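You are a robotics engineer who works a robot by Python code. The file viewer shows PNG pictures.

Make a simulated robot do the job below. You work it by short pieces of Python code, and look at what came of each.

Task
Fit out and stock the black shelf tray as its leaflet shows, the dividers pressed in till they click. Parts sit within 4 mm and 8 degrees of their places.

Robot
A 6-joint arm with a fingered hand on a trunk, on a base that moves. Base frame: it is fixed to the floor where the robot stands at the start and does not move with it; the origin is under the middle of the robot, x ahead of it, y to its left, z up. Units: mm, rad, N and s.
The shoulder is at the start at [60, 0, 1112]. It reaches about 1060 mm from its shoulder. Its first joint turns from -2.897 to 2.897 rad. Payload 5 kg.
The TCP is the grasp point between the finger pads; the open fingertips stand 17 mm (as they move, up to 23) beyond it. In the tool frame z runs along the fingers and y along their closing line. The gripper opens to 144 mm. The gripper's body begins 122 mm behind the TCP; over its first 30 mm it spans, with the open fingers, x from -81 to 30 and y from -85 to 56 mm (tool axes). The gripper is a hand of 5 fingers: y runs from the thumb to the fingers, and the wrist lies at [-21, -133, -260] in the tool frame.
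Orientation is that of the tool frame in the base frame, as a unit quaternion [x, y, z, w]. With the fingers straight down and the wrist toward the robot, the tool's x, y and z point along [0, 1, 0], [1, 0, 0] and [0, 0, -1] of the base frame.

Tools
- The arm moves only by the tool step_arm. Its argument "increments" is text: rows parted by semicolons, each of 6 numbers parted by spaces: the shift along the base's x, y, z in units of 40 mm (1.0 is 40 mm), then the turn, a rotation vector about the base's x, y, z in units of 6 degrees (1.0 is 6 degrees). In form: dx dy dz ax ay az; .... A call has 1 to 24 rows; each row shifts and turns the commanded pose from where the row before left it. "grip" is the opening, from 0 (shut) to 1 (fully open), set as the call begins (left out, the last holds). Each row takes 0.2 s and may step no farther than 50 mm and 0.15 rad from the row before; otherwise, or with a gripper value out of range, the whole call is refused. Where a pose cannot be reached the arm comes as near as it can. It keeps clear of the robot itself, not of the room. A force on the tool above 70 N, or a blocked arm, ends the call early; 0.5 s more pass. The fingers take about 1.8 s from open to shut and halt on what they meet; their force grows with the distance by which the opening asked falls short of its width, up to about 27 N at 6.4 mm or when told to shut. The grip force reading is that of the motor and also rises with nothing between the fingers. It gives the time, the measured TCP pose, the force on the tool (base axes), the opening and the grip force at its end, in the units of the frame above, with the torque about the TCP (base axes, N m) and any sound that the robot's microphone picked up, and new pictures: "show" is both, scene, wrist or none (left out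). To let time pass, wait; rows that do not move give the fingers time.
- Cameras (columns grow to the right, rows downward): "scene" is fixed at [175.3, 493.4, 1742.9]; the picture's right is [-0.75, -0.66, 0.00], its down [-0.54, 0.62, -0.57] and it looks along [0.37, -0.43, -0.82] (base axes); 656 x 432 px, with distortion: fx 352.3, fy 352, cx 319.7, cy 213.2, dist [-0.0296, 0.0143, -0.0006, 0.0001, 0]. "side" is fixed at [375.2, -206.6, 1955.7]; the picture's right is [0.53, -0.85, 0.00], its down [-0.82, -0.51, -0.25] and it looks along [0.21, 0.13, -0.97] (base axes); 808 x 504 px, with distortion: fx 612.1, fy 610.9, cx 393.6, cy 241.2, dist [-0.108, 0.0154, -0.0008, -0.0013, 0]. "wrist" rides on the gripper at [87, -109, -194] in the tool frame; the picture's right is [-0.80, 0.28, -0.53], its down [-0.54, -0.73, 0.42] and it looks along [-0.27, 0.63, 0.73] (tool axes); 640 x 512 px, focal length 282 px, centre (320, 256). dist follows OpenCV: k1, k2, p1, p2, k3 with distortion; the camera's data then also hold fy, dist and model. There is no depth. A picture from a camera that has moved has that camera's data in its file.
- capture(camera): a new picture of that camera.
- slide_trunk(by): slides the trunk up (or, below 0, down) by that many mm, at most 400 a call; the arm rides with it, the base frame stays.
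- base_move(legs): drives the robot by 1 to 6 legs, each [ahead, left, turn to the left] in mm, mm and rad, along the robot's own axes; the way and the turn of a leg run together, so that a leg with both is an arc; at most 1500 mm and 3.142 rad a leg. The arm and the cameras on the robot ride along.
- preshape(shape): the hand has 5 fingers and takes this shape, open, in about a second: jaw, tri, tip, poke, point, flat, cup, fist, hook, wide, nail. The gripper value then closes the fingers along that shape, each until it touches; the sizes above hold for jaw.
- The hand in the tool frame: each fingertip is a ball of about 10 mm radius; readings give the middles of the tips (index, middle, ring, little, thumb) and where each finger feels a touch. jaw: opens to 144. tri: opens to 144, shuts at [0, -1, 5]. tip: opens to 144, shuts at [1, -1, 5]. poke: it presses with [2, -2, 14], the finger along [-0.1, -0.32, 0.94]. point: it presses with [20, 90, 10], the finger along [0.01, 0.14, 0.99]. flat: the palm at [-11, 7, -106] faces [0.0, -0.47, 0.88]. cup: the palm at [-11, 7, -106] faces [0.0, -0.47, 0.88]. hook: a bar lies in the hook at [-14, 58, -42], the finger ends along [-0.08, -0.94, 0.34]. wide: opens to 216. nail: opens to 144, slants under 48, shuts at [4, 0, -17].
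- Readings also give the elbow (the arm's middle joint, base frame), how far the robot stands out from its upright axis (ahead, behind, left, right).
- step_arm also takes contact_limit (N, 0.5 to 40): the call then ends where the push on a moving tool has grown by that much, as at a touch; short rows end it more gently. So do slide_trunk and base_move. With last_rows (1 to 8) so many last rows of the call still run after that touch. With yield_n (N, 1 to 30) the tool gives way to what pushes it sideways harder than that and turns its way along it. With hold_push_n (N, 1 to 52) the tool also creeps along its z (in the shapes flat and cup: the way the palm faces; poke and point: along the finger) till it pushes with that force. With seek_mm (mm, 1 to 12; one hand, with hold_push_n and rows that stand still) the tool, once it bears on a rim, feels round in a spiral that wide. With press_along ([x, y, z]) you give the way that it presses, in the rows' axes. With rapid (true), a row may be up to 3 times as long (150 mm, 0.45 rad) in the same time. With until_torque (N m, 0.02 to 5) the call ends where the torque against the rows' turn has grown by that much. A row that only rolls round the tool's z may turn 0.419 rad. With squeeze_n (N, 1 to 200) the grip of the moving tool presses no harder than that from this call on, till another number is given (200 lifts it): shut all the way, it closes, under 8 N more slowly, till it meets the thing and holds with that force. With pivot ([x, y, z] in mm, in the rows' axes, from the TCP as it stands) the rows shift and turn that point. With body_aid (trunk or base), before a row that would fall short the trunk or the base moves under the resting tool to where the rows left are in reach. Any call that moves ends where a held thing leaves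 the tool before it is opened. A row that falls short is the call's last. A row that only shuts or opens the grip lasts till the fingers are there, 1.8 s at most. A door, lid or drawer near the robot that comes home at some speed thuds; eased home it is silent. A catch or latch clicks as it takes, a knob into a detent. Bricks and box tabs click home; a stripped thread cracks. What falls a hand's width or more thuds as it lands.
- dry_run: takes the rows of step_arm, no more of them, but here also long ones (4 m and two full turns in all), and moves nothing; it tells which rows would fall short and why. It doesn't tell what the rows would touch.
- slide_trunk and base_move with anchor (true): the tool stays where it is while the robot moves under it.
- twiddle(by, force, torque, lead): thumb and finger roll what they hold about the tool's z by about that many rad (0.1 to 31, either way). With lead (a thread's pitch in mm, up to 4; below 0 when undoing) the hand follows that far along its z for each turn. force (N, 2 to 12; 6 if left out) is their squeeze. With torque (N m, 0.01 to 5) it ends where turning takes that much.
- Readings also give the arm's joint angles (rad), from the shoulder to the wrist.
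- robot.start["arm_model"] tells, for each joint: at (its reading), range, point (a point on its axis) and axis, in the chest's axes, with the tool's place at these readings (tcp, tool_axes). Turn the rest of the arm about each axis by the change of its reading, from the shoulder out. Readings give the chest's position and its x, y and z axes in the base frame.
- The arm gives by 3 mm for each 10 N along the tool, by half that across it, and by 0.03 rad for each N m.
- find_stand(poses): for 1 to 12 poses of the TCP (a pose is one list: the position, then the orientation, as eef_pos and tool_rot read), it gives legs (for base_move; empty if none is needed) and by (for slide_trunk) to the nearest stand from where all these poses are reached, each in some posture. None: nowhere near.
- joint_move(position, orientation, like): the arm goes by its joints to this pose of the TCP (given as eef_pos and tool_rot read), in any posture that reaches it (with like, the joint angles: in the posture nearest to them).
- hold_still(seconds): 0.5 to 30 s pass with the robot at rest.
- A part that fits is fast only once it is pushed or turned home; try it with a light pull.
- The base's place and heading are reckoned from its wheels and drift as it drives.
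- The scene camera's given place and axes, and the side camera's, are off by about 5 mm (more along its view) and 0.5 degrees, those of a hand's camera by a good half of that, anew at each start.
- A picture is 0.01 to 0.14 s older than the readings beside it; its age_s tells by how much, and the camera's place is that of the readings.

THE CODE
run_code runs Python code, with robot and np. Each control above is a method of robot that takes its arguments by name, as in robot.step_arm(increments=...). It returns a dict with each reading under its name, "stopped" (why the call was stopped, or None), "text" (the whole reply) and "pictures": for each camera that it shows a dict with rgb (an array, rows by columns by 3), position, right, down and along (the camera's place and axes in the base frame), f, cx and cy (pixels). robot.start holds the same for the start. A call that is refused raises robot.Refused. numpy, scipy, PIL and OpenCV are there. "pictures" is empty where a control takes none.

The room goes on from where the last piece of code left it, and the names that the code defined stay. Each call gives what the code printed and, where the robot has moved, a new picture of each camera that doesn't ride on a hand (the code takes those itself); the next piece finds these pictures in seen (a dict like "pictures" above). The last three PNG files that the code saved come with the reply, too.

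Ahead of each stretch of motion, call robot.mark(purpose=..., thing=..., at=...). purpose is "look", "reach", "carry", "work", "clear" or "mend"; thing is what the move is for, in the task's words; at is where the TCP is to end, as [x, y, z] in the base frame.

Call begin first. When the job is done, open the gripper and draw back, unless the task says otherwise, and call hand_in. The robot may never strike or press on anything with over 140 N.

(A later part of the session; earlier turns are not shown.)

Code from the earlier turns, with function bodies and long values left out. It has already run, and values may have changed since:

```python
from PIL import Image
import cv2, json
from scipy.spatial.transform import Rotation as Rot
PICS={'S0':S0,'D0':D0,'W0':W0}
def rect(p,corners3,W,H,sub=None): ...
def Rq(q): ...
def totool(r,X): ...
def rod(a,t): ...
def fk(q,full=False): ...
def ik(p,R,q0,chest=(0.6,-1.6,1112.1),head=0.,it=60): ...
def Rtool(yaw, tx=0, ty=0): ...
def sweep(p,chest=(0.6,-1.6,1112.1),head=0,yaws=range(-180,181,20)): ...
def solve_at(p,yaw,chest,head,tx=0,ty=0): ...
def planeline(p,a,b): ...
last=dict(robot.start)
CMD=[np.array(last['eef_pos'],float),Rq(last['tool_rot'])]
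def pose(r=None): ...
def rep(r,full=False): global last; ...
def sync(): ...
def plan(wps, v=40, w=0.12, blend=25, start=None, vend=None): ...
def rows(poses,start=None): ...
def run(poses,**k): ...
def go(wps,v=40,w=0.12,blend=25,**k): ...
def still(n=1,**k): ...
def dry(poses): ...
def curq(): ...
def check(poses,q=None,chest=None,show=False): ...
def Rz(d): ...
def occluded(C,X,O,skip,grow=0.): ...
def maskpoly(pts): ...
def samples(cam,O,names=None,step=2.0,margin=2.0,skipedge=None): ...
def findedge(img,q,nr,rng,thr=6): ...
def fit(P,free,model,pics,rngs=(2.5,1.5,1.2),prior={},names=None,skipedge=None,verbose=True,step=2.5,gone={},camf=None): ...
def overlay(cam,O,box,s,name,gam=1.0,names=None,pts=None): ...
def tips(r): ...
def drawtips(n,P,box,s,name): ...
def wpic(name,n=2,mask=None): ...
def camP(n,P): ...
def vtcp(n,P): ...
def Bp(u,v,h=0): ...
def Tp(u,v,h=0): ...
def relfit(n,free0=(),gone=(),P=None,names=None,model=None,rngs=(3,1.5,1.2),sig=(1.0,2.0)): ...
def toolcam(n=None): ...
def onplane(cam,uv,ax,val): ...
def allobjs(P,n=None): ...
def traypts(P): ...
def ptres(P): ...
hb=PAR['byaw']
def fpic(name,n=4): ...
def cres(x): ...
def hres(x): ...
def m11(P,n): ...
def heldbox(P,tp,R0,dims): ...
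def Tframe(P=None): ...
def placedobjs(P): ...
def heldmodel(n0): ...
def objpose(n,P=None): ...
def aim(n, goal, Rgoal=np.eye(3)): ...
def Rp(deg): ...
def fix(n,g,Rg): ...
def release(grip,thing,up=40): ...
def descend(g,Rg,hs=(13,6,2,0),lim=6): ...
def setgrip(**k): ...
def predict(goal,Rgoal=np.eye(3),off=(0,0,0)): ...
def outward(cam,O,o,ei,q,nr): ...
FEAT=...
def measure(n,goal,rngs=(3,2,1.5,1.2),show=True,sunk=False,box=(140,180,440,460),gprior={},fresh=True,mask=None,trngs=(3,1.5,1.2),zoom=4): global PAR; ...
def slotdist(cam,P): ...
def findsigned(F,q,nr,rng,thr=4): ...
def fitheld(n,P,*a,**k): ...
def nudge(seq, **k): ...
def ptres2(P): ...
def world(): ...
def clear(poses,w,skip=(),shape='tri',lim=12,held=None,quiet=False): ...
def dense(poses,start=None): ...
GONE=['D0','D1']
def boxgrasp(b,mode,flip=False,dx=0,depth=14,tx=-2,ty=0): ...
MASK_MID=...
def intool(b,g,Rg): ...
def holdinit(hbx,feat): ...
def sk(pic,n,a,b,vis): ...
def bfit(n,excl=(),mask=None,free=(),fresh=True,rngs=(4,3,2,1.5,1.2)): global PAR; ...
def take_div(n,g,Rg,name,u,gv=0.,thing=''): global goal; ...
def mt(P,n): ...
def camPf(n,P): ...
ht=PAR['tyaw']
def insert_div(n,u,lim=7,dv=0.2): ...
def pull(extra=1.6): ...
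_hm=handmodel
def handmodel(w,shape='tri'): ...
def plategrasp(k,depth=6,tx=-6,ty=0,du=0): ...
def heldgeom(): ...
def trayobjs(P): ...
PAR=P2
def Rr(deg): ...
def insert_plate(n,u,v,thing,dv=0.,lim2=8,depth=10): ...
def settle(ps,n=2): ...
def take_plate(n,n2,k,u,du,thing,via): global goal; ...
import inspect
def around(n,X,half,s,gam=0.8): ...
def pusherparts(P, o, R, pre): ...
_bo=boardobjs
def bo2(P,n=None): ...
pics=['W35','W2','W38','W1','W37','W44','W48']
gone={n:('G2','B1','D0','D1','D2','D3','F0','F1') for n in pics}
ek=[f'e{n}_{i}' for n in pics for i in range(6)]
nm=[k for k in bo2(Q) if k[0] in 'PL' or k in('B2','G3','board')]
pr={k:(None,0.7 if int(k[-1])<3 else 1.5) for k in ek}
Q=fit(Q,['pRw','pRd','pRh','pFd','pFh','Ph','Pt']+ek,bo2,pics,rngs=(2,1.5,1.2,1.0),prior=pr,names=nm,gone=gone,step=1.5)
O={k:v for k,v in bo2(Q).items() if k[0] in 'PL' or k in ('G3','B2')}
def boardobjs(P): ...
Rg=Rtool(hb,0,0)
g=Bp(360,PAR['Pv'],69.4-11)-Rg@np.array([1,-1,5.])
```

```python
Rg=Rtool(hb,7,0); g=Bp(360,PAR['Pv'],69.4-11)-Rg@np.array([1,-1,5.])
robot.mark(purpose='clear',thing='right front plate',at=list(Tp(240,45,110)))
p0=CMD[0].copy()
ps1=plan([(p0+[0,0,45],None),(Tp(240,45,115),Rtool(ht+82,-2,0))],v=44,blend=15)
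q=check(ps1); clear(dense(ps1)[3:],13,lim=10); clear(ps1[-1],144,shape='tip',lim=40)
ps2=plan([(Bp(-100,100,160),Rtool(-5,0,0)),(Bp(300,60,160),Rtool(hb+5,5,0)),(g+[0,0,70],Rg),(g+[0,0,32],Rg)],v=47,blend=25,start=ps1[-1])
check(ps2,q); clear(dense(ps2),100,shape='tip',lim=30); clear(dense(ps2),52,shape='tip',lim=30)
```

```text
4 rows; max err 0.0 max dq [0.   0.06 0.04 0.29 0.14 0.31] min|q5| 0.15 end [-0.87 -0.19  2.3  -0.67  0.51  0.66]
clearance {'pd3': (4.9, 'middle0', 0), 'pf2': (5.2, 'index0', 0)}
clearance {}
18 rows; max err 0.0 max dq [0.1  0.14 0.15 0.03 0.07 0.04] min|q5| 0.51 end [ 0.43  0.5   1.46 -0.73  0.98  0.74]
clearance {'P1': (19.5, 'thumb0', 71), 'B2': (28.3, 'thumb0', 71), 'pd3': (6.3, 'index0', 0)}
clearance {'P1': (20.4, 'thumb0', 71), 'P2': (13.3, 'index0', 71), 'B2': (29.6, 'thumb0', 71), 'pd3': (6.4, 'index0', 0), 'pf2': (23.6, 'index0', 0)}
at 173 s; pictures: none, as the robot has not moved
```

```python
run(ps1)
r=robot.preshape(shape='tip'); rep(r); print(r['text'])
robot.mark(purpose='reach',thing='pusher',at=list(g))
ps2=plan([(Bp(-100,100,160),Rtool(-5,0,0)),(Bp(300,60,160),Rtool(hb+5,5,0)),(g+[0,0,70],Rg),(g+[0,0,34],Rg)],v=47,blend=25)
r=run(settle(ps2,2),grip=0.36); print(r['text'])
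wpic('W54',3,MASK_MID)
Image.fromarray(PICS['W54']['rgb']).resize((1280,1024),Image.BICUBIC).save('a.png')
```

```text
t 174.7 pos [536.3 199.1 894.9] dcmd [ 0.2 -2.   1.1] [-0.31  0.16 -0.31] F [-0.3, -0.2, -0.4] T [0.03, 0.01, 0.0] w 12.9 gf 0.0 stop None ["joints allow a turn about the tool's z of: [3.491, 0.0]"]
t 175.6 pos [536.4 199.2 894.8] dcmd [ 0.3 -1.9  1. ] [-0.37  0.06 -0.15] F [0.5, 0.1, -0.5] T [0.05, 0.02, 0.01] w 130.7 gf 0.0 stop None []
time_s: 175.6
eef_pos: [536.4, 199.2, 894.8]
tool_rot: [0.504, 0.864, 0.012, 0.01]
force: [0.5, 0.1, -0.5]
ft_torque: [0.05, 0.02, 0.01]
gripper_width: 130.7
grip_force: 0.0
shape: tip
fingertips: [[1.1, 80.9, 3.7], [-12.8, -4.9, -65.4], [-34.8, -9.7, -77.9], [-52.4, -12.3, -88.1], [0.8, -82.1, 3.1]]
joint angles: [-0.873, -0.185, 0.0, 2.293, -0.677, 0.517, 0.649]
elbow: [185.4, -175.0, 1330.5]
trunk travel left (down, up): [-382.0, 208.0]
robot x, y, heading: [141.6, -153.8, -0.001]
stands out: [482.0, 319.0, 409.0, 319.0]
chest position: [141.6, -153.0, 972.1]
chest axes: [[1.0, -0.0002, -0.0002], [0.0002, 1.0, -0.0011], [0.0002, 0.0011, 1.0]]
t 180.6 pos [ 802.6 -482.6  874.2] dcmd [-1.7  1.   0.3] [ 0.09  0.25 -0.02] F [0.1, 0.1, 0.0] T [0.02, -0.01, 0.0] w 53.6 gf 0.0 stop None ['mean force: [0.02, 0.1, -0.33]', "joints allow a turn about the tool's z of: [1.222, -2.269]"]
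time_s: 180.6
eef_pos: [802.6, -482.6, 874.2]
tool_rot: [0.978, 0.197, -0.014, -0.061]
force: [0.1, 0.1, 0.0]
mean force: [0.02, 0.1, -0.33]
ft_torque: [0.02, -0.01, 0.0]
gripper_width: 53.6
grip_force: 0.0
shape: tip
fingertips: [[0.7, 36.4, 5.1], [-12.1, -5.1, -67.2], [-34.8, -9.7, -77.9], [-50.6, -11.9, -88.3], [-0.6, -38.4, 4.0]]
joint angles: [0.422, 0.49, 0.0, 1.461, -0.737, 0.995, 0.738]
elbow: [380.4, -235.1, 1266.4]
joints allow a turn about the tool's z of: [1.222, -2.269]
trunk travel left (down, up): [-382.0, 208.0]
robot x, y, heading: [141.6, -153.8, -0.001]
stands out: [725.0, 319.0, 319.0, 413.0]
chest position: [141.4, -153.9, 971.4]
chest axes: [[1.0, -0.0001, -0.0012], [0.0002, 1.0, 0.0004], [0.0012, -0.0004, 1.0]]
at 181 s; pictures: scene, side, a.png
```

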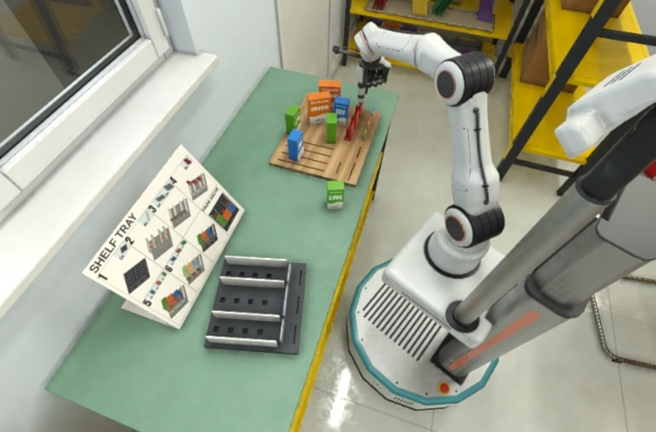

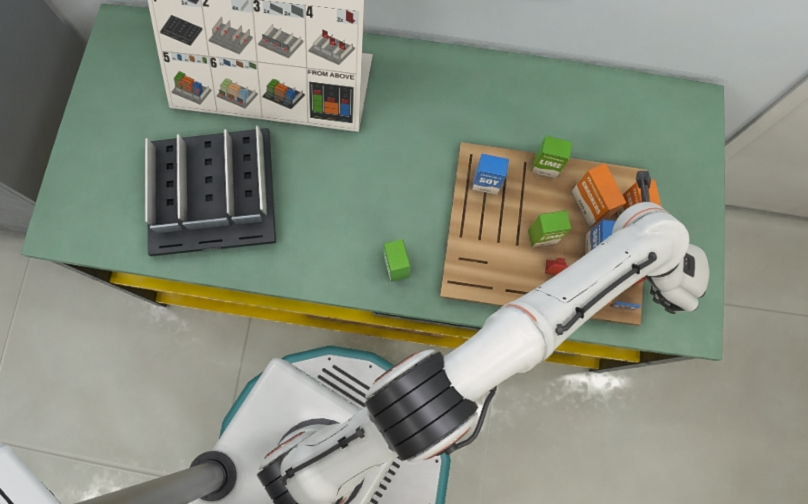

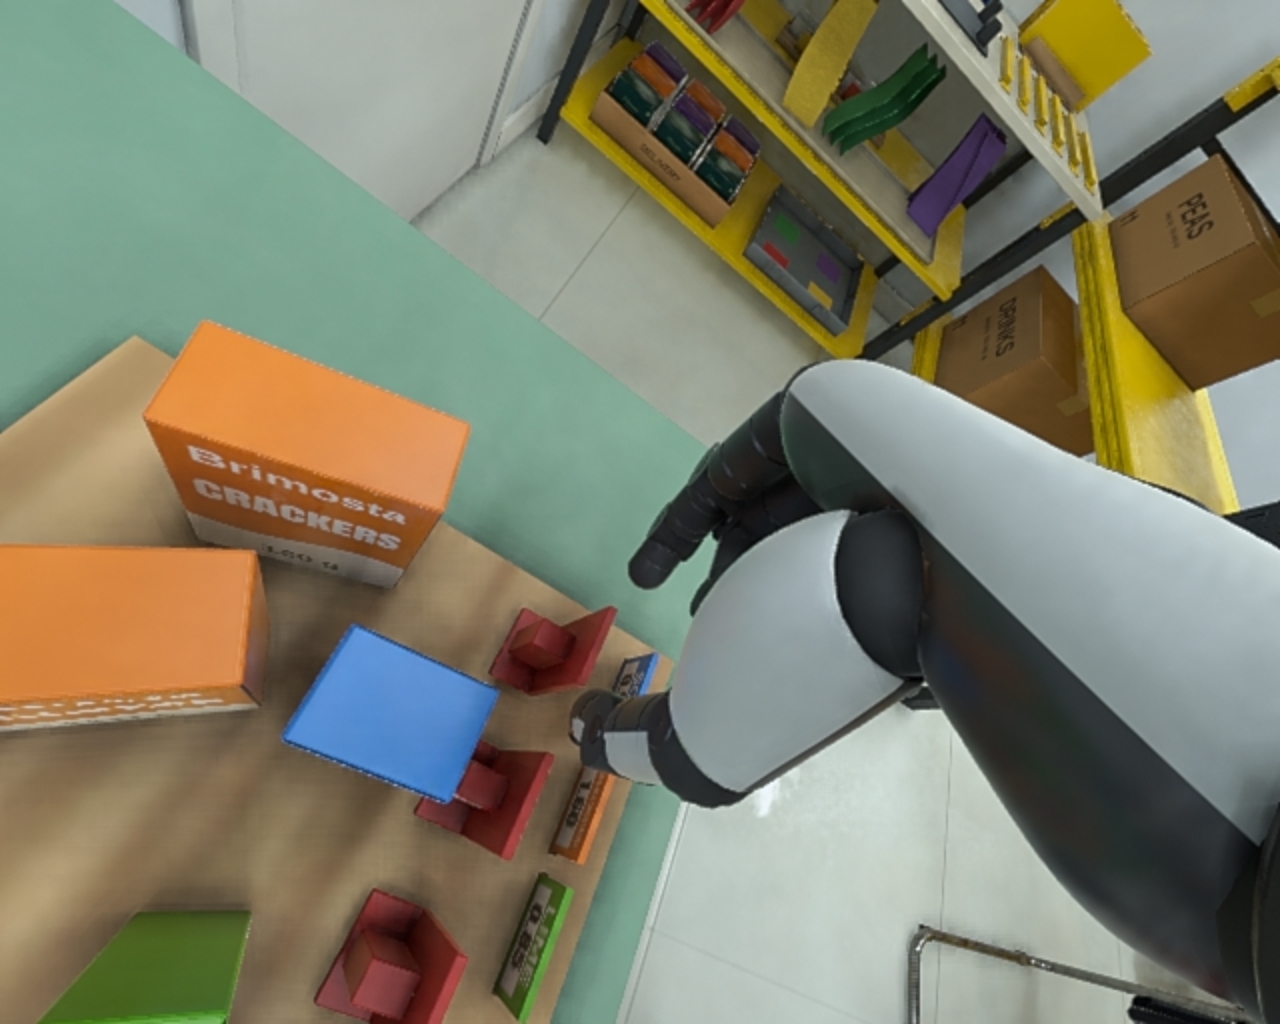

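```python
def polymask(*polys):
    m=np.zeros((512,640),np.uint8)
    for p in polys: cv2.fillPoly(m,[np.array(p,np.int32)],1)
    return m>0
MASK_TIP=polymask([(306,280),(330,240),(392,175),(450,170),(640,255),(640,512),(600,512),(480,410),(455,355),(375,410),(340,408),(285,385),(278,355),(292,338),(330,338),(340,300),(318,302)])
PICS['W54']['mask']=MASK_TIP
p,R=bfit('W54',excl=['B1'],fresh=False,free=['pRw','pRd','pRh','pFd','pFh'])
print({k:round(float(PAR[k]),2) for k in ['pRw','pRd','pRh','pFd','pFh','Ph','Pt']})
O={k:v for k,v in world().items() if k[0] in 'PLOB' or k in ('G3',)}
overlay(camP('W54',PAR),O,(195,270,355,440),7,'a.png',0.7,pts=p+np.array(last['fingertips'])@R.T)
overlay(camP('W54',PAR),O,(140,410,310,512),7,'b.png',0.7)
```

```text
fit: [('W54', 994, 0.24)]
vtcp-cmd [-0.95 -0.69  1.  ] [-0.09  0.4  -0.06] reading-cmd [-1.67  1.05  0.33]
{'pRw': 13.38, 'pRd': 19.71, 'pRh': 46.86, 'pFd': 23.56, 'pFh': 4.79, 'Ph': 69.37, 'Pt': 5.0}
at 181 s; pictures: a.png, b.png
```

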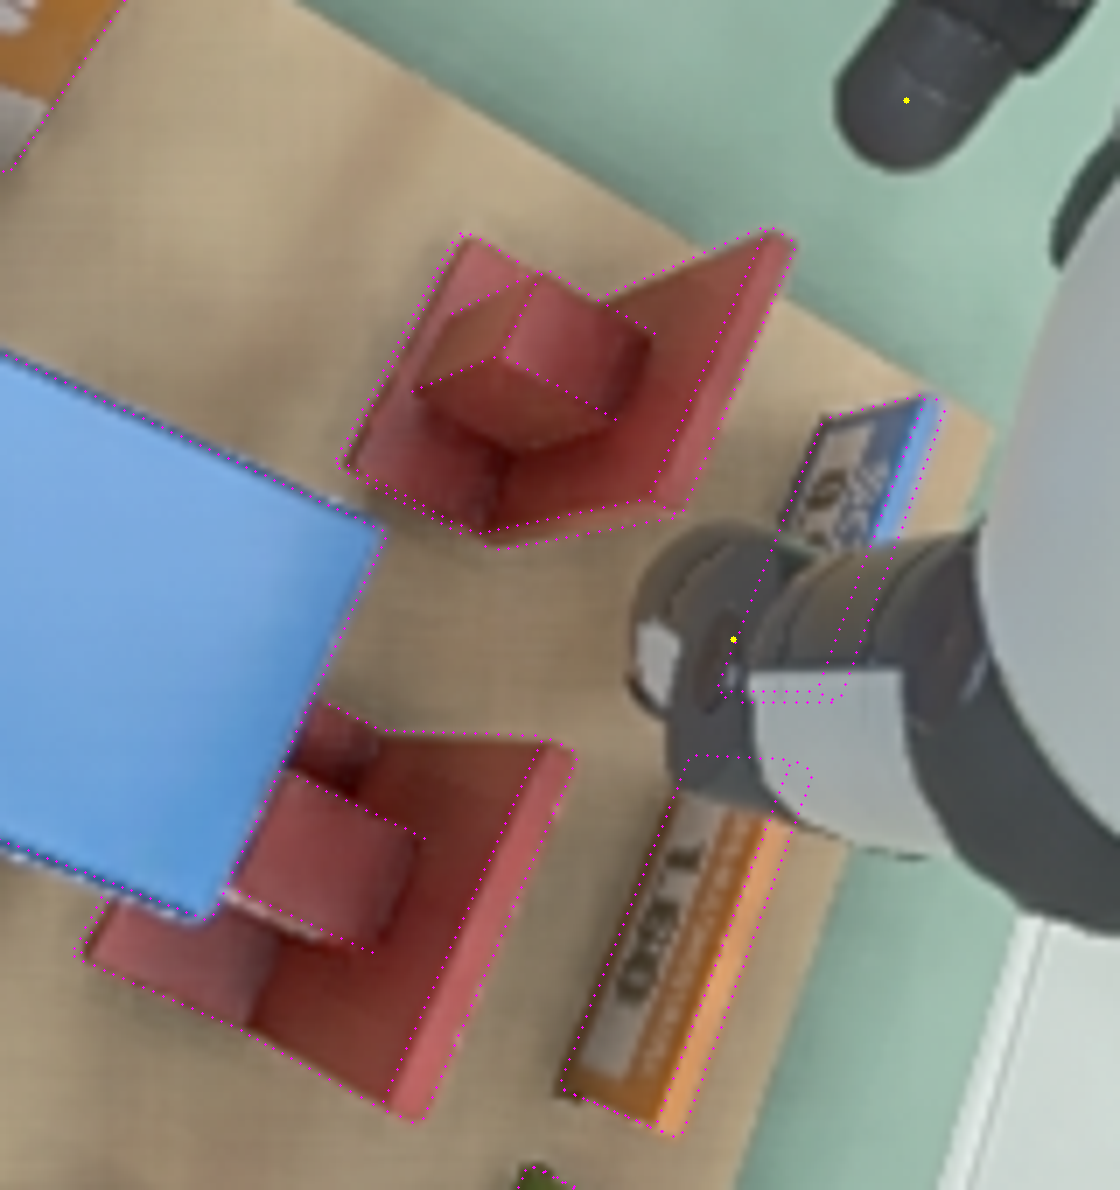

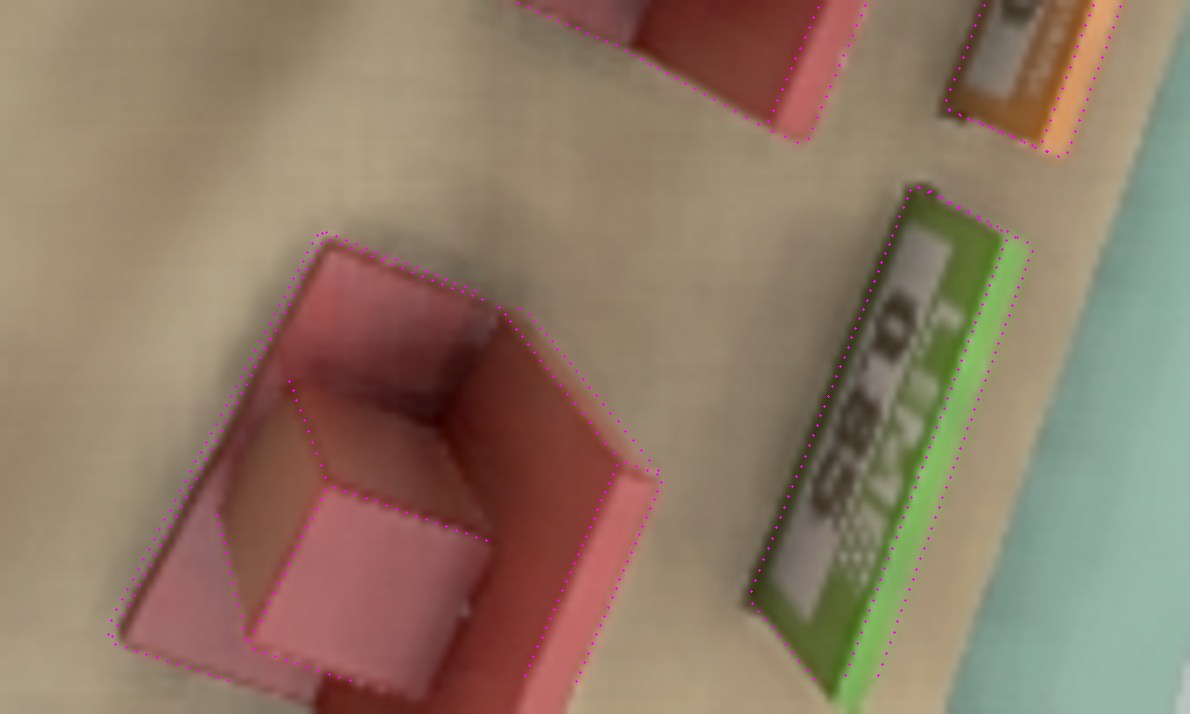

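```python
PAR.update(pRw=13.6,pRd=19.7,pRh=45.,pFd=23.3,pFh=4.)
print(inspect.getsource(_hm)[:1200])
def pgrasp(i,depth=8,du=0,tx=0):
    Rg=Rtool(hb-1,tx,0); return Bp(PAR[f'Pu{i}']+du,PAR['Pv'],69.4-depth)-Rg@np.array([0.05,-1,4.6]),Rg
for tx in (-1,2,4):
  for du in (0,1.5):
    g,Rg=pgrasp(2,8,du,tx); print(tx,du,end=' '); clear([(g+[0,0,h],Rg) for h in (0,4,8,12)],47,shape='tip',lim=9)
```

```text
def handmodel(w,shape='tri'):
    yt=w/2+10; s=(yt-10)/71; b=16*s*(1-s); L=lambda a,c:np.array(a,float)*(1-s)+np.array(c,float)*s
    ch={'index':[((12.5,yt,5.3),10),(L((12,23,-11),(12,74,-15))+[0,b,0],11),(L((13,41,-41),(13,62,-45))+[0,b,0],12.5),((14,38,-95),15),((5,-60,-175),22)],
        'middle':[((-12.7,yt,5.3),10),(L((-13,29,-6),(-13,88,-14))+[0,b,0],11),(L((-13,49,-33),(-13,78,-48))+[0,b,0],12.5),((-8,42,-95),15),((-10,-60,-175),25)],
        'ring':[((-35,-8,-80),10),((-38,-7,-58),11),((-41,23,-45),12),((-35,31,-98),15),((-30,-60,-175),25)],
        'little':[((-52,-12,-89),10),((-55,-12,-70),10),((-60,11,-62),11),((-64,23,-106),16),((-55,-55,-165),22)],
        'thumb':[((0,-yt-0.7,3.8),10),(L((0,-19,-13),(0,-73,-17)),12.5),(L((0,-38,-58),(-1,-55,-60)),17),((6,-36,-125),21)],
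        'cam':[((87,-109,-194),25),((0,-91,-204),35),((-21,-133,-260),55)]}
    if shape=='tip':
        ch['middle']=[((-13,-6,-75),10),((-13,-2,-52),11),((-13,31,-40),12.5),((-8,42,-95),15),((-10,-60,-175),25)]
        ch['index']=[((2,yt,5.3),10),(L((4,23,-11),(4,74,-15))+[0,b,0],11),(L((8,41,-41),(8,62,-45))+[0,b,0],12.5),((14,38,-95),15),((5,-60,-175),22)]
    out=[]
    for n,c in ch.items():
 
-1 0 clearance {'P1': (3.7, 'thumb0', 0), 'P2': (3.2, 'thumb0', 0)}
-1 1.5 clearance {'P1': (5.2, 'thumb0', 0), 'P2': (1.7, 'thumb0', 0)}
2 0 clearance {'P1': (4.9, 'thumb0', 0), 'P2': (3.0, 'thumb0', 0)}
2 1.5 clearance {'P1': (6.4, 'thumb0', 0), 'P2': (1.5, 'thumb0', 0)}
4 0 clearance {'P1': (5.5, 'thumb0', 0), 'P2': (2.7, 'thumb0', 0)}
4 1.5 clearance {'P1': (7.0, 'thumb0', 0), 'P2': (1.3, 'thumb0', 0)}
at 181 s; pictures: none, as the robot has not moved
```

```python
g,Rg=pgrasp(2,9,0.3,1); g1,R1=fix('W54',g,Rg)
robot.mark(purpose='reach',thing='pusher',at=list(g1))
r=run([(g1+[0,0,h],R1) for h in (24,13,6,2,0)],grip=0.32,contact_limit=4)
assert not r['stopped']
p,R=bfit('W55',excl=['B1'],mask=MASK_TIP)
T=p+np.array(last['fingertips'])@R.T; print('tips in board frame',(T[[0,4]]-Bp(360,PAR['Pv'],69.4))@Rz(hb))
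O={k:v for k,v in world().items() if k[0] in 'PL'}
overlay(camP('W55',PAR),O,(240,280,360,420),8,'a.png',0.7,pts=T)
```

```text
t 182.5 pos [ 806.6 -482.1  842.2] dcmd [0.6 0.3 1.6] [ 0.24  0.15 -0.3 ] F [-1.1, 0.4, 0.6] T [0.0, 0.01, 0.01] w 45.1 gf 0.0 stop None ["joints allow a turn about the tool's z of: [1.396, -0.524]"]
fit: [('W55', 880, 0.33)]
vtcp-cmd [ 0.33 -0.1   1.81] [-0.25  0.28 -0.37] reading-cmd [0.61 0.29 1.59]
tips in board frame [[ 34.33   0.19 -10.37]
 [-32.32   1.51  -7.04]]
at 182 s; pictures: scene, side, a.png
```

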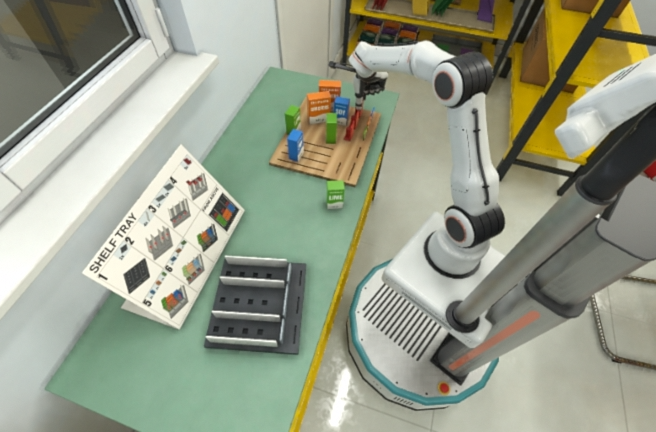

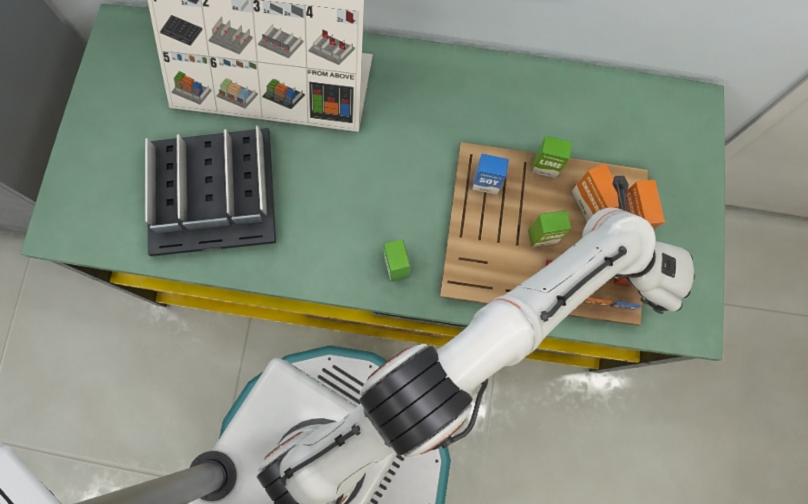

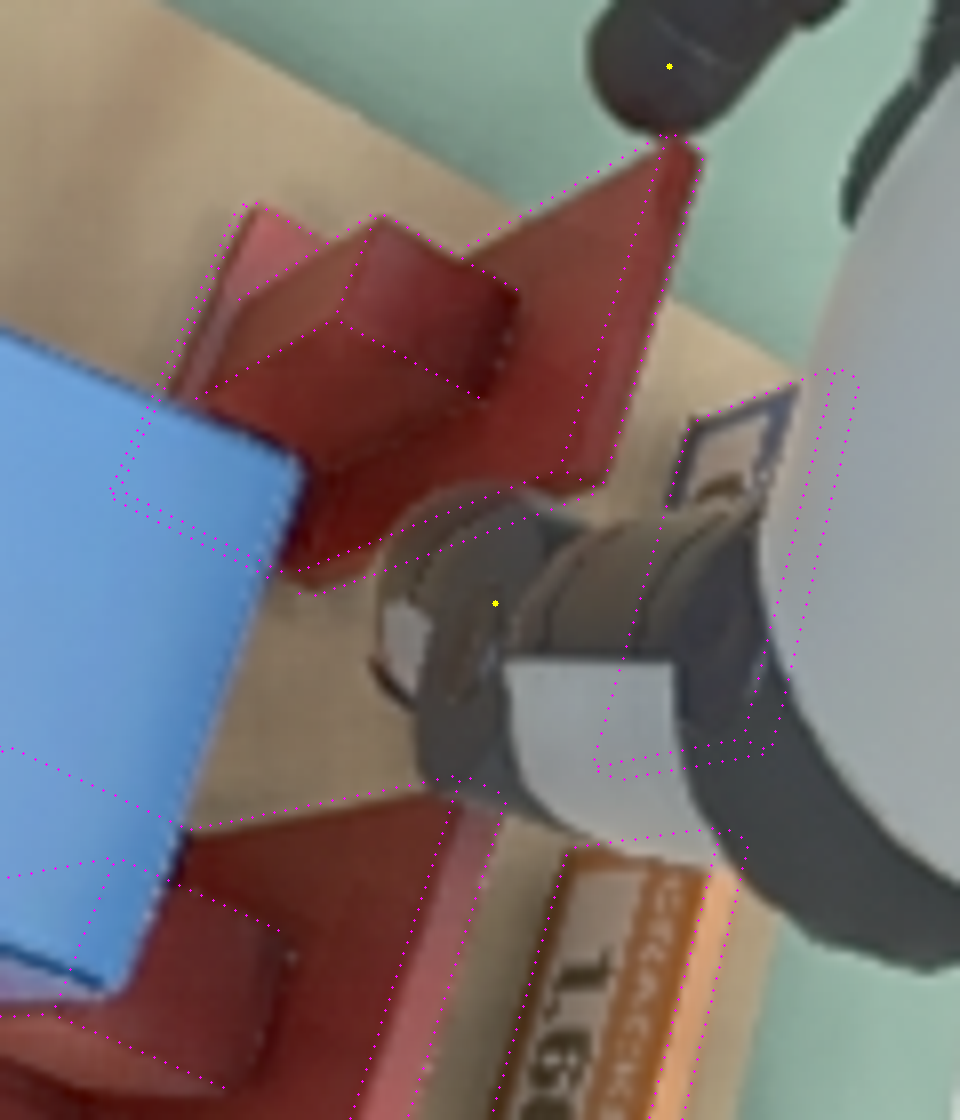

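```python
r=still(1,grip=0.0,squeeze_n=200); print(r['fingertips'])
p,R=bfit('W56',excl=['B1','B2','O1','O2','P2','P2r','P2f'],mask=MASK_TIP)
T=p+np.array(last['fingertips'])@R.T; print('tips in board frame',(T[[0,4]]-Bp(360,PAR['Pv'],69.4))@Rz(hb))
O={k:v for k,v in world().items() if k[0] in 'PL' or k=='B2'}
overlay(camP('W56',PAR),O,(240,280,360,420),8,'a.png',0.7,pts=T)
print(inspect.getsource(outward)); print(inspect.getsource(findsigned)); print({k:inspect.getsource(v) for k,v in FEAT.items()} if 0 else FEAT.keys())
```

```text
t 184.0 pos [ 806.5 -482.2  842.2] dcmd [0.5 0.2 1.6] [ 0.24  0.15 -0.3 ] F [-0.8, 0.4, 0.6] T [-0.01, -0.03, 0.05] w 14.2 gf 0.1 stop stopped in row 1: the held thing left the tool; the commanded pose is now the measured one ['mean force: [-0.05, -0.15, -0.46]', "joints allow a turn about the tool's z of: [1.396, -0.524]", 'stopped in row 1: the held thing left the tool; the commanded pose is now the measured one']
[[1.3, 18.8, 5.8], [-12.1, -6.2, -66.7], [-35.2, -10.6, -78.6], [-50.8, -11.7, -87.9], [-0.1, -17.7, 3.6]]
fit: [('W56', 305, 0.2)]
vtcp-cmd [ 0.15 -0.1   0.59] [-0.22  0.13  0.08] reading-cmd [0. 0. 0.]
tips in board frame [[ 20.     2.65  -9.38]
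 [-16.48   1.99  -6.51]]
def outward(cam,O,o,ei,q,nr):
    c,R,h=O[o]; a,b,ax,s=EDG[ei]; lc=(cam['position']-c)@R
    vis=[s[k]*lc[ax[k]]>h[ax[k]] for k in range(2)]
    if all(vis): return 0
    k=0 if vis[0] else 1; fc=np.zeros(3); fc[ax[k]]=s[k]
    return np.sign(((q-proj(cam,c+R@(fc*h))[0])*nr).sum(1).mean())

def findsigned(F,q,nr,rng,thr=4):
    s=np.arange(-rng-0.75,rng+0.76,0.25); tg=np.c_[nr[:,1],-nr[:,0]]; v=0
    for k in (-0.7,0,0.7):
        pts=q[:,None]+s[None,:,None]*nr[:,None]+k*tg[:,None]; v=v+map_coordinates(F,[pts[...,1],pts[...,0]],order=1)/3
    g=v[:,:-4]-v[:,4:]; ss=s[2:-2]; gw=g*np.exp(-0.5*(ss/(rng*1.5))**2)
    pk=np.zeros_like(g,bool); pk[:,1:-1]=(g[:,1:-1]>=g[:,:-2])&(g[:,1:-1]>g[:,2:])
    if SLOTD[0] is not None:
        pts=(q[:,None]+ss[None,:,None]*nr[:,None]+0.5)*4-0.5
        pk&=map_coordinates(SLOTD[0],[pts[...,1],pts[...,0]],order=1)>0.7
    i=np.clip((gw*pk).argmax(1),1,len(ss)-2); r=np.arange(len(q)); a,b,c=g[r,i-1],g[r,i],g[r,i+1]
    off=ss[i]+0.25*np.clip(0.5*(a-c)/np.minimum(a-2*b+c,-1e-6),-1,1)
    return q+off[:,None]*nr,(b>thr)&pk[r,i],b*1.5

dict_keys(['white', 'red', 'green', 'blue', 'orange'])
at 184 s; pictures: scene, side, a.png
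```

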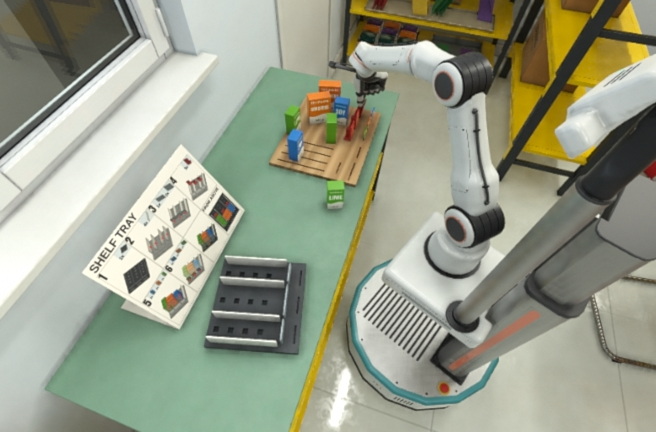

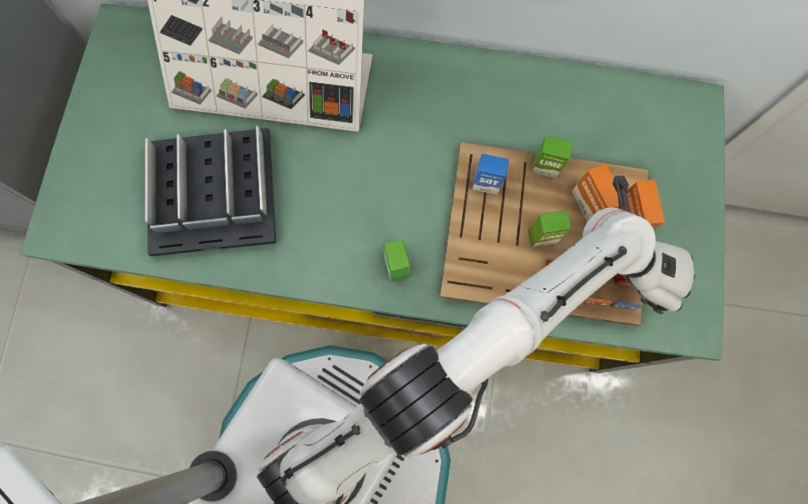

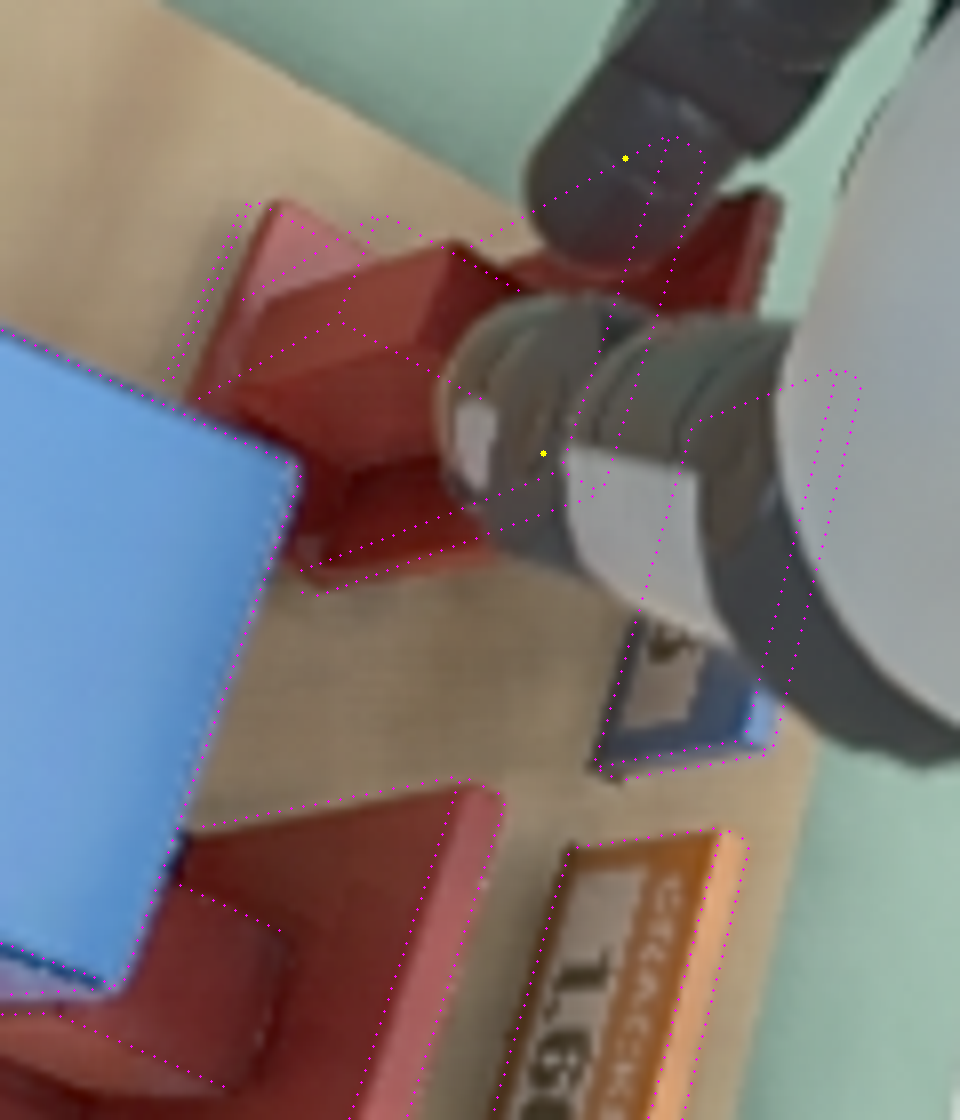

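```python
def pusher_free(P,n):
    R=Rz(P['byaw'])@Rot.from_rotvec(np.radians([P['qa'],P['qb'],P['qc']])).as_matrix()
    o=Bp(P['qu'],P['qv'],P['qh']); O={k:v for k,v in boardobjs(P).items() if k in('B2',)}; O.update(pusherparts(P,o,R,'Q')); return O
Q=dict(PAR,qu=360.,qv=77.5,qh=0.5,qa=9.,qb=0.,qc=0.)
PICS['W56']['mask']=polymask([(304,290),(320,270),(345,280),(332,302),(322,314),(306,312)],[(293,322),(305,315),(360,318),(360,380),(325,360),(298,348)])
Q=fit(Q,['qu','qv','qh','qa','qb','qc'],pusher_free,['W56'],rngs=(3,2,1.5,1.2),names=['Q','Qr','Qf'],step=1.2,prior=dict(qu=(360,1),qh=(0.5,2)))
print({k:round(float(Q[k]),2) for k in ['qu','qv','qh','qa','qb','qc']})
overlay(camP('W56',Q),pusher_free(Q,0),(250,290,350,370),10,'a.png',0.6)
def rgrasp(i,hh=38.5,dv=15,tx=-1,ty=0,dyaw=-1,du=0):
    Rg=Rtool(hb+dyaw,tx,ty); return Bp(PAR[f'Pu{i}']+du,PAR['Pv']+dv,hh)-Rg@np.array([0.4,0,4.6]),Rg
for i,sk in ((2,()),(1,('P2','P2r','P2f')),(0,('P2','P2r','P2f','P1','P1r','P1f'))):
    for dv,ty in ((15,0),(16,0),(15,-5),(14,-8),(16,4)):
        g,Rg=rgrasp(i,dv=dv,ty=ty); print(i,dv,ty,end=' '); clear([(g+[0,0,h],Rg) for h in range(0,70,4)],24,shape='tip',lim=12,skip=sk)
```

```text
fit: [('W56', 156, 0.22)]
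{'qu': 361.61, 'qv': 76.24, 'qh': -1.4, 'qa': 9.0, 'qb': -0.52, 'qc': -0.86}
2 15 0 clearance {'P1': (6.7, 'thumb1', 0), 'P2': (2.5, 'thumb0', 5), 'B2': (6.4, 'thumb2', 0), 'P2r': (5.2, 'index0', 0)}
2 16 0 clearance {'P1': (7.3, 'thumb1', 0), 'P2': (3.4, 'thumb0', 4), 'B2': (5.5, 'thumb2', 0), 'P2r': (5.2, 'index0', 0)}
2 15 -5 clearance {'P1': (8.9, 'thumb1', 0), 'P2': (2.8, 'thumb0', 0), 'B2': (0.4, 'thumb2', 0), 'P2r': (5.2, 'index0', 0)}
2 14 -8 clearance {'P1': (9.6, 'thumb1', 0), 'P2': (1.9, 'thumb0', 7), 'B2': (-2.3, 'thumb2', 0), 'P2r': (5.2, 'index0', 0)}
2 16 4 clearance {'P1': (5.6, 'thumb1', 0), 'P2': (2.5, 'thumb0', 3), 'B2': (10.3, 'thumb1', 0), 'P2r': (5.2, 'index0', 0)}
1 15 0 clearance {'P0': (6.7, 'thumb1', 0), 'P1': (2.5, 'thumb0', 5), 'B2': (8.9, 'index2', 0), 'P1r': (5.2, 'index0', 0)}
1 16 0 clearance {'P0': (7.3, 'thumb1', 0), 'P1': (3.4, 'thumb0', 4), 'B2': (8.3, 'index2', 0), 'P1r': (5.2, 'index0', 0)}
1 15 -5 clearance {'P0': (8.9, 'thumb1', 0), 'P1': (2.8, 'thumb0', 0), 'B2': (5.3, 'index2', 0), 'P1r': (5.2, 'index0', 0)}
1 14 -8 clearance {'P0': (9.6, 'thumb1', 0), 'P1': (1.9, 'thumb0', 7), 'B2': (4.1, 'index2', 0), 'P1r': (5.2, 'index0', 0)}
1 16 4 clearance {'P0': (5.6, 'thumb1', 0), 'P1': (2.5, 'thumb0', 3), 'B2': (11.1, 'index0', 0), 'P1r': (5.2, 'index0', 0)}
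0 15 0 clearance {'P0': (2.5, 'thumb0', 5), 'B2': (7.4, 'index2', 2), 'P0r': (5.2, 'index0', 0)}
0 16 0 clearance {'P0': (3.4, 'thumb0', 4), 'B2': (6.7, 'index2', 2), 'P0r': (5.2, 'index0', 0)}
0 15 -5 clearance {'P0': (2.8, 'thumb0', 0), 'G3': (10.9, 'thumb2', 0), 'B2': (4.2, 'index2', 3), 'P0r': (5.2, 'index0', 0)}
0 14 -8 clearance {'P0': (1.9, 'thumb0', 7), 'G3': (8.2, 'thumb2', 0), 'B2': (3.2, 'index2', 3), 'P0r': (5.2, 'index0', 0)}
0 16 4 clearance {'P0': (2.5, 'thumb0', 3), 'B2': (9.3, 'index1', 0), 'P0r': (5.2, 'index0', 0)}
at 184 s; pictures: a.png
```

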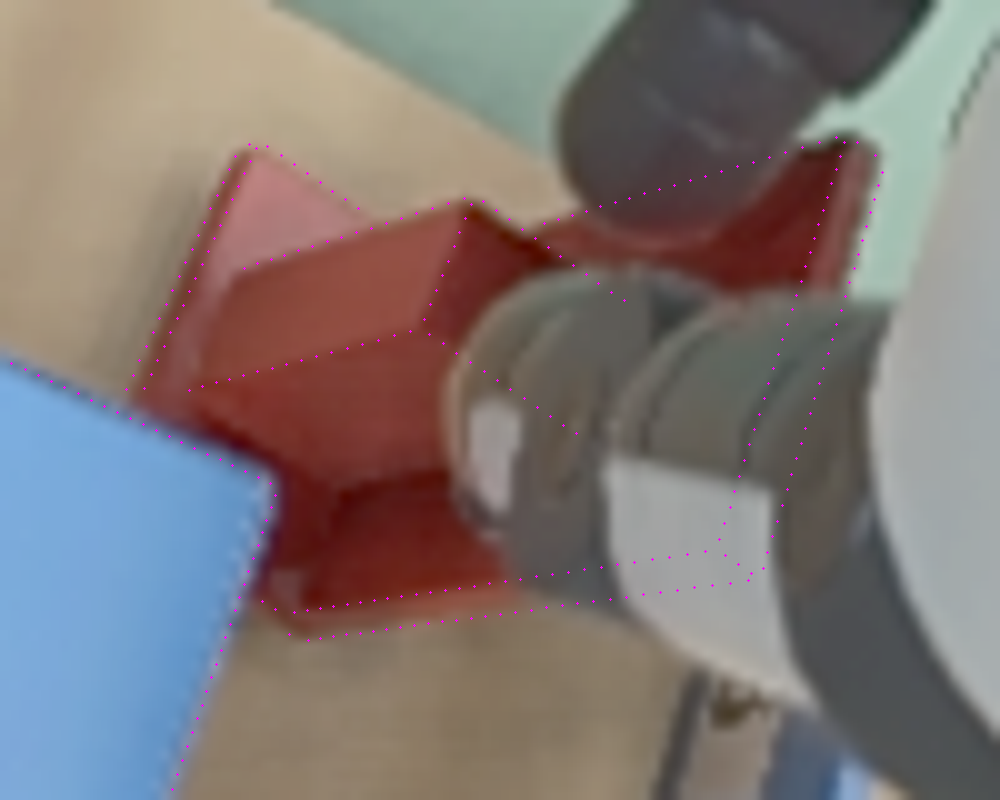

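```python
g,Rg=rgrasp(2,hh=38.5,dv=16,ty=2); g1,R1=fix('W56',g,Rg)
robot.mark(purpose='mend',thing='pusher',at=list(g1))
p0=CMD[0].copy(); top=g1+[0,0,21]
ps=[(p0+(top-p0)*s,R1) for s in (0.25,0.55,0.85,1,1)]
clear(ps[-1],25,shape='tip',lim=12)
r=run(ps,grip=0.175)
p,R=bfit('W57',excl=['B1','B2','O1','O2','P2','P2r','P2f'],mask=MASK_TIP)
T=p+np.array(last['fingertips'])@R.T; print('tips in board frame',(T[[0,4]]-Bp(360,PAR['Pv'],0))@Rz(hb))
O={k:v for k,v in world().items() if k[0] in 'PL' or k=='B2'}
overlay(camP('W57',PAR),O,(250,280,370,420),8,'a.png',0.7,pts=T)
```

```text
clearance {'P2': (3.3, 'thumb0', 0), 'B2': (10.3, 'thumb1', 0), 'P2r': (10.7, 'index0', 0)}
t 185.5 pos [ 817.4 -473.7  840.8] dcmd [-1.2  1.9  0.7] [-0.03 -0.09 -0.26] F [0.4, -0.8, 0.5] T [0.02, 0.02, -0.01] w 22.4 gf 0.1 stop None ["joints allow a turn about the tool's z of: [1.396, -0.524]"]
Traceback (most recent call last):
  File "code17", line 21, in relfit
    return fit(P,fr+list(free0),model or (lambda P,n:boardobjs(P)),[n],rngs=rngs,prior=pr,skipedge=sk,step=3,gone={n:gone},names=names)
  File "code14", line 94, in fit
    for o,ei,l,q,nr in samples(cam,O,names,step,skipedge=(lambda *a:skipedge(n,*a)) if skipedge else None):
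                       ~~~~~~~^^^^^^^^^^^^^^^^^^^^^^^^^^^^^^^^^^^^^^^^^^^^^^^^^^^^^^^^^^^^^^^^^^^^^^^^^^^^
  File "code14", line 66, in samples
    if skipedge and skipedge(n,a,b,vis): continue
                    ~~~~~~~~^^^^^^^^^^^
  File "code14", line 94, in <lambda>
    for o,ei,l,q,nr in samples(cam,O,names,step,skipedge=(lambda *a:skipedge(n,*a)) if skipedge else None):
                                                                    ~~~~~~~~^^^^^^
TypeError: 'tuple' object is not callable
at 186 s; pictures: scene, side
```

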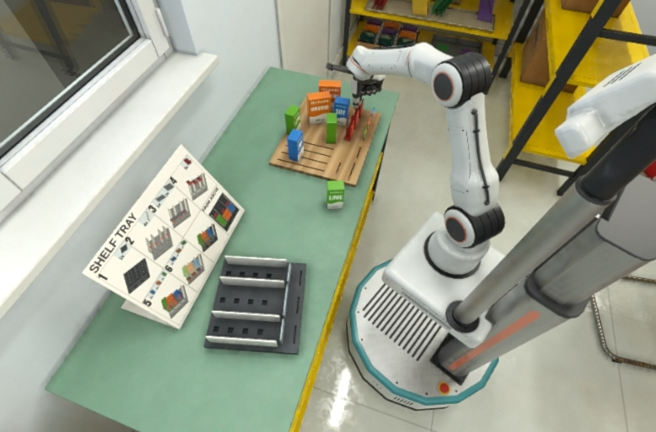

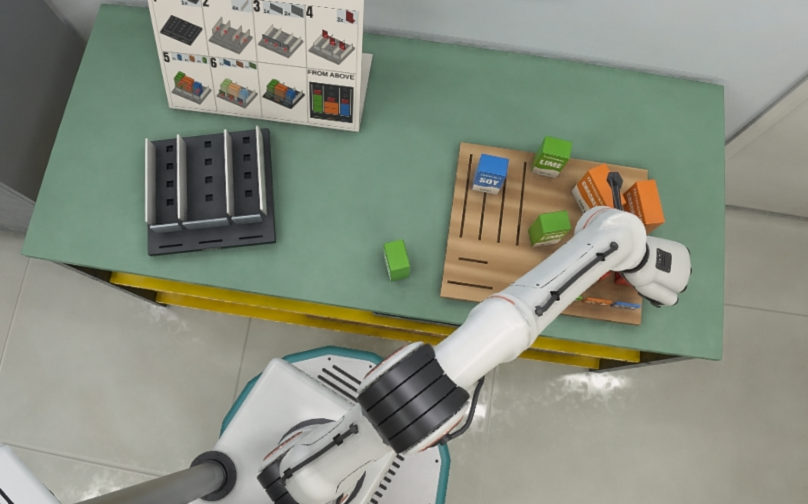

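```python
import linecache,re
def srcof(name):
    out=[]
    for k in list(linecache.cache):
        if k.startswith('code'):
            t=''.join(linecache.getlines(k)); 
            for m in re.finditer(r'^(def %s\(.*\n(?:[ \t].*\n)*|%s *=.*\n)'%(name,name),t+'\n',re.M): out.append((k,m.group(1)))
    return out
for k,s_ in srcof('sk'): print(k,s_)
```

```text
code14 def sk(pic,n,a,b,vis):
    if n[0] in 'DFPL' and (a[2]==-1 and b[2]==-1): return True
    if n[0] in 'DFPL' and pic[0]!='W': return True
    if n[0]=='P' and not (a[2]==1 and b[2]==1) and not (a[1]==-1 and b[1]==-1): return True
    return False

code21 def sk(pic,n,a,b,vis):
    if n[0] in 'DFPL' and (a[2]==-1 and b[2]==-1): return True
    if n[0] in 'DFPLs' and pic[0]!='W' and n[:2]!='sh': return True
    if n[0]=='P' and not (a[2]==1 and b[2]==1) and not (a[1]==-1 and b[1]==-1): return True
    if n in('tray','board') and a[2]==-1 and b[2]==-1 and pic[0]!='W': return True
    return False

code49 def sk(pic,n,a,b,vis):
    if n=='board' and a[2]==-1 and b[2]==-1: return True
    return _sk0(pic,n,a,b,vis)

at 186 s; pictures: none, as the robot has not moved
```

```python
def sk(pic,n,a,b,vis):
    if n=='board' and a[2]==-1 and b[2]==-1: return True
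    if n[0] in 'DFPL' and (a[2]==-1 and b[2]==-1): return True
    if n[0] in 'DFPLs' and pic[0]!='W' and n[:2]!='sh': return True
    if n in('tray','board') and a[2]==-1 and b[2]==-1 and pic[0]!='W': return True
    return False
p,R=bfit('W57',excl=['B1','B2','O1','O2','P2','P2r','P2f'],fresh=False)
T=p+np.array(last['fingertips'])@R.T; print('tips in board frame',(T[[0,4]]-Bp(360,PAR['Pv'],0))@Rz(hb))
O={k:v for k,v in world().items() if k[0] in 'PL' or k=='B2'}
overlay(camP('W57',PAR),O,(250,280,370,420),8,'a.png',0.7,pts=T)
```

```text
fit: [('W57', 315, 0.24)]
vtcp-cmd [ 0.34 -0.24  0.85] [-0.06  0.13  0.02] reading-cmd [-1.22  1.91  0.68]
tips in board frame [[ 22.53  16.37  58.02]
 [-23.53  16.04  60.4 ]]
at 186 s; pictures: a.png
```

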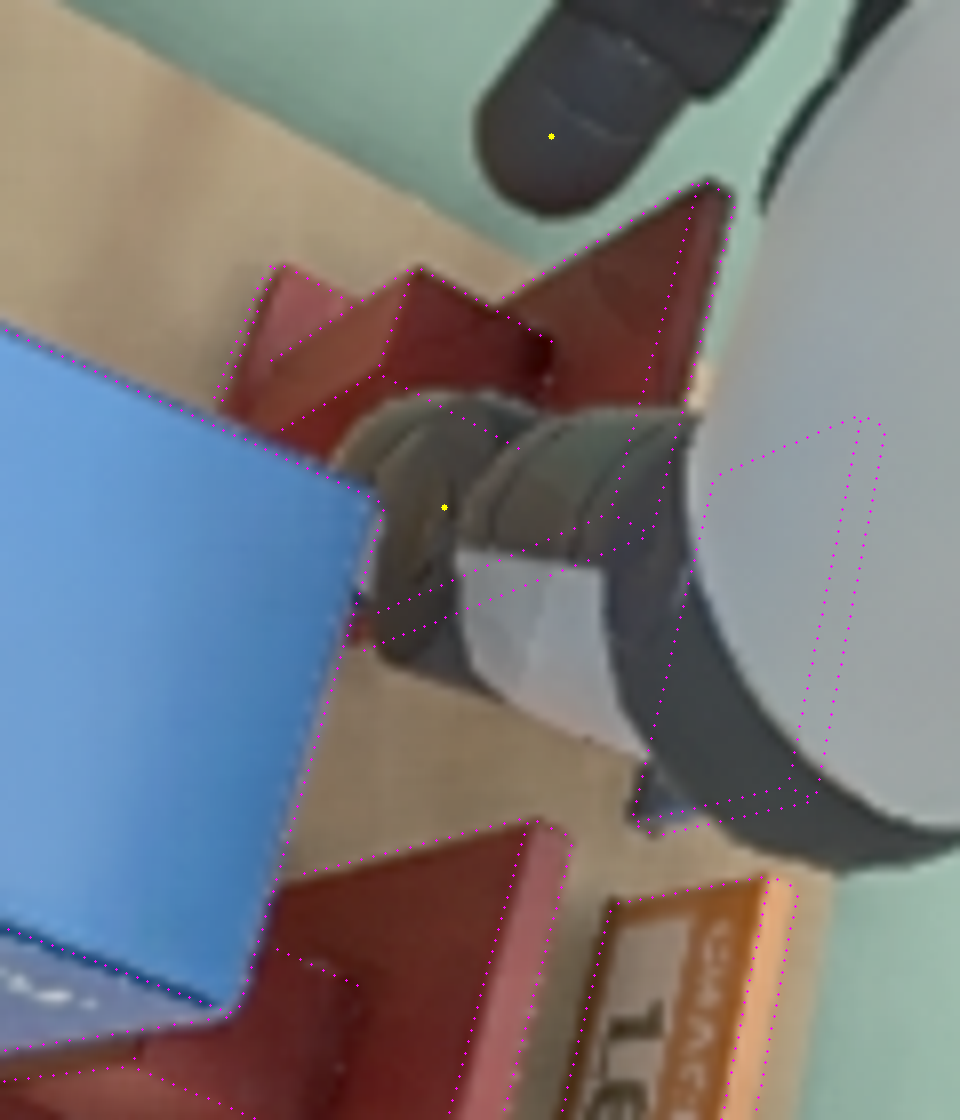

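```python
g,Rg=rgrasp(2,hh=38.5,dv=15.5,ty=2); g1,R1=fix('W57',g,Rg)
robot.mark(purpose='reach',thing='pusher',at=list(g1))
descend(g1,R1,hs=(14,8,3,0),lim=3)
r=still(1,grip=0.0,squeeze_n=200); print(r['fingertips'])
p,R=bfit('W58',excl=['B1','B2','O1','O2','P2','P2r','P2f'],mask=MASK_TIP)
T=p+np.array(last['fingertips'])@R.T; print('tips in board frame',(T[[0,4]]-Bp(360,PAR['Pv'],0))@Rz(hb))
O={k:v for k,v in world().items() if k[0] in 'PL' or k=='B2'}
overlay(camP('W58',PAR),O,(250,270,370,410),8,'a.png',0.7,pts=T)
```

```text
t 187.0 pos [ 816.3 -476.6  818.9] dcmd [-1.7 -0.9  0. ] [ 0.13 -0.09 -0.31] F [0.0, -0.1, -0.6] T [0.02, 0.0, 0.0] w 22.4 gf 0.1 stop None ["joints allow a turn about the tool's z of: [1.396, -0.349]"]
t 188.5 pos [ 816.4 -476.2  818.7] dcmd [-1.6 -0.5 -0.2] [ 0.13 -0.09 -0.31] F [-0.1, 0.0, 0.2] T [-0.01, -0.02, -0.04] w 9.2 gf 26.9 stop None ['mean force: [-0.1, 0.08, -0.04]', 'touch: [[0.7, 7.9, 4.4], -, -, -, [0.1, -5.6, 4.4]]', "joints allow a turn about the tool's z of: [1.396, -0.349]"]
[[0.9, 14.4, 5.2], [-11.6, -6.4, -76.4], [-34.9, -8.8, -86.8], [-51.2, -10.1, -94.7], [-0.5, -13.8, 4.1]]
fit: [('W58', 300, 0.21)]
vtcp-cmd [-1.05 -1.29 -0.41] [-0.    0.03 -0.21] reading-cmd [-1.57 -0.53 -0.16]
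tips in board frame [[ 14.85  14.02  36.91]
 [-13.39  13.21  37.47]]
at 188 s; pictures: scene, side, a.png
```

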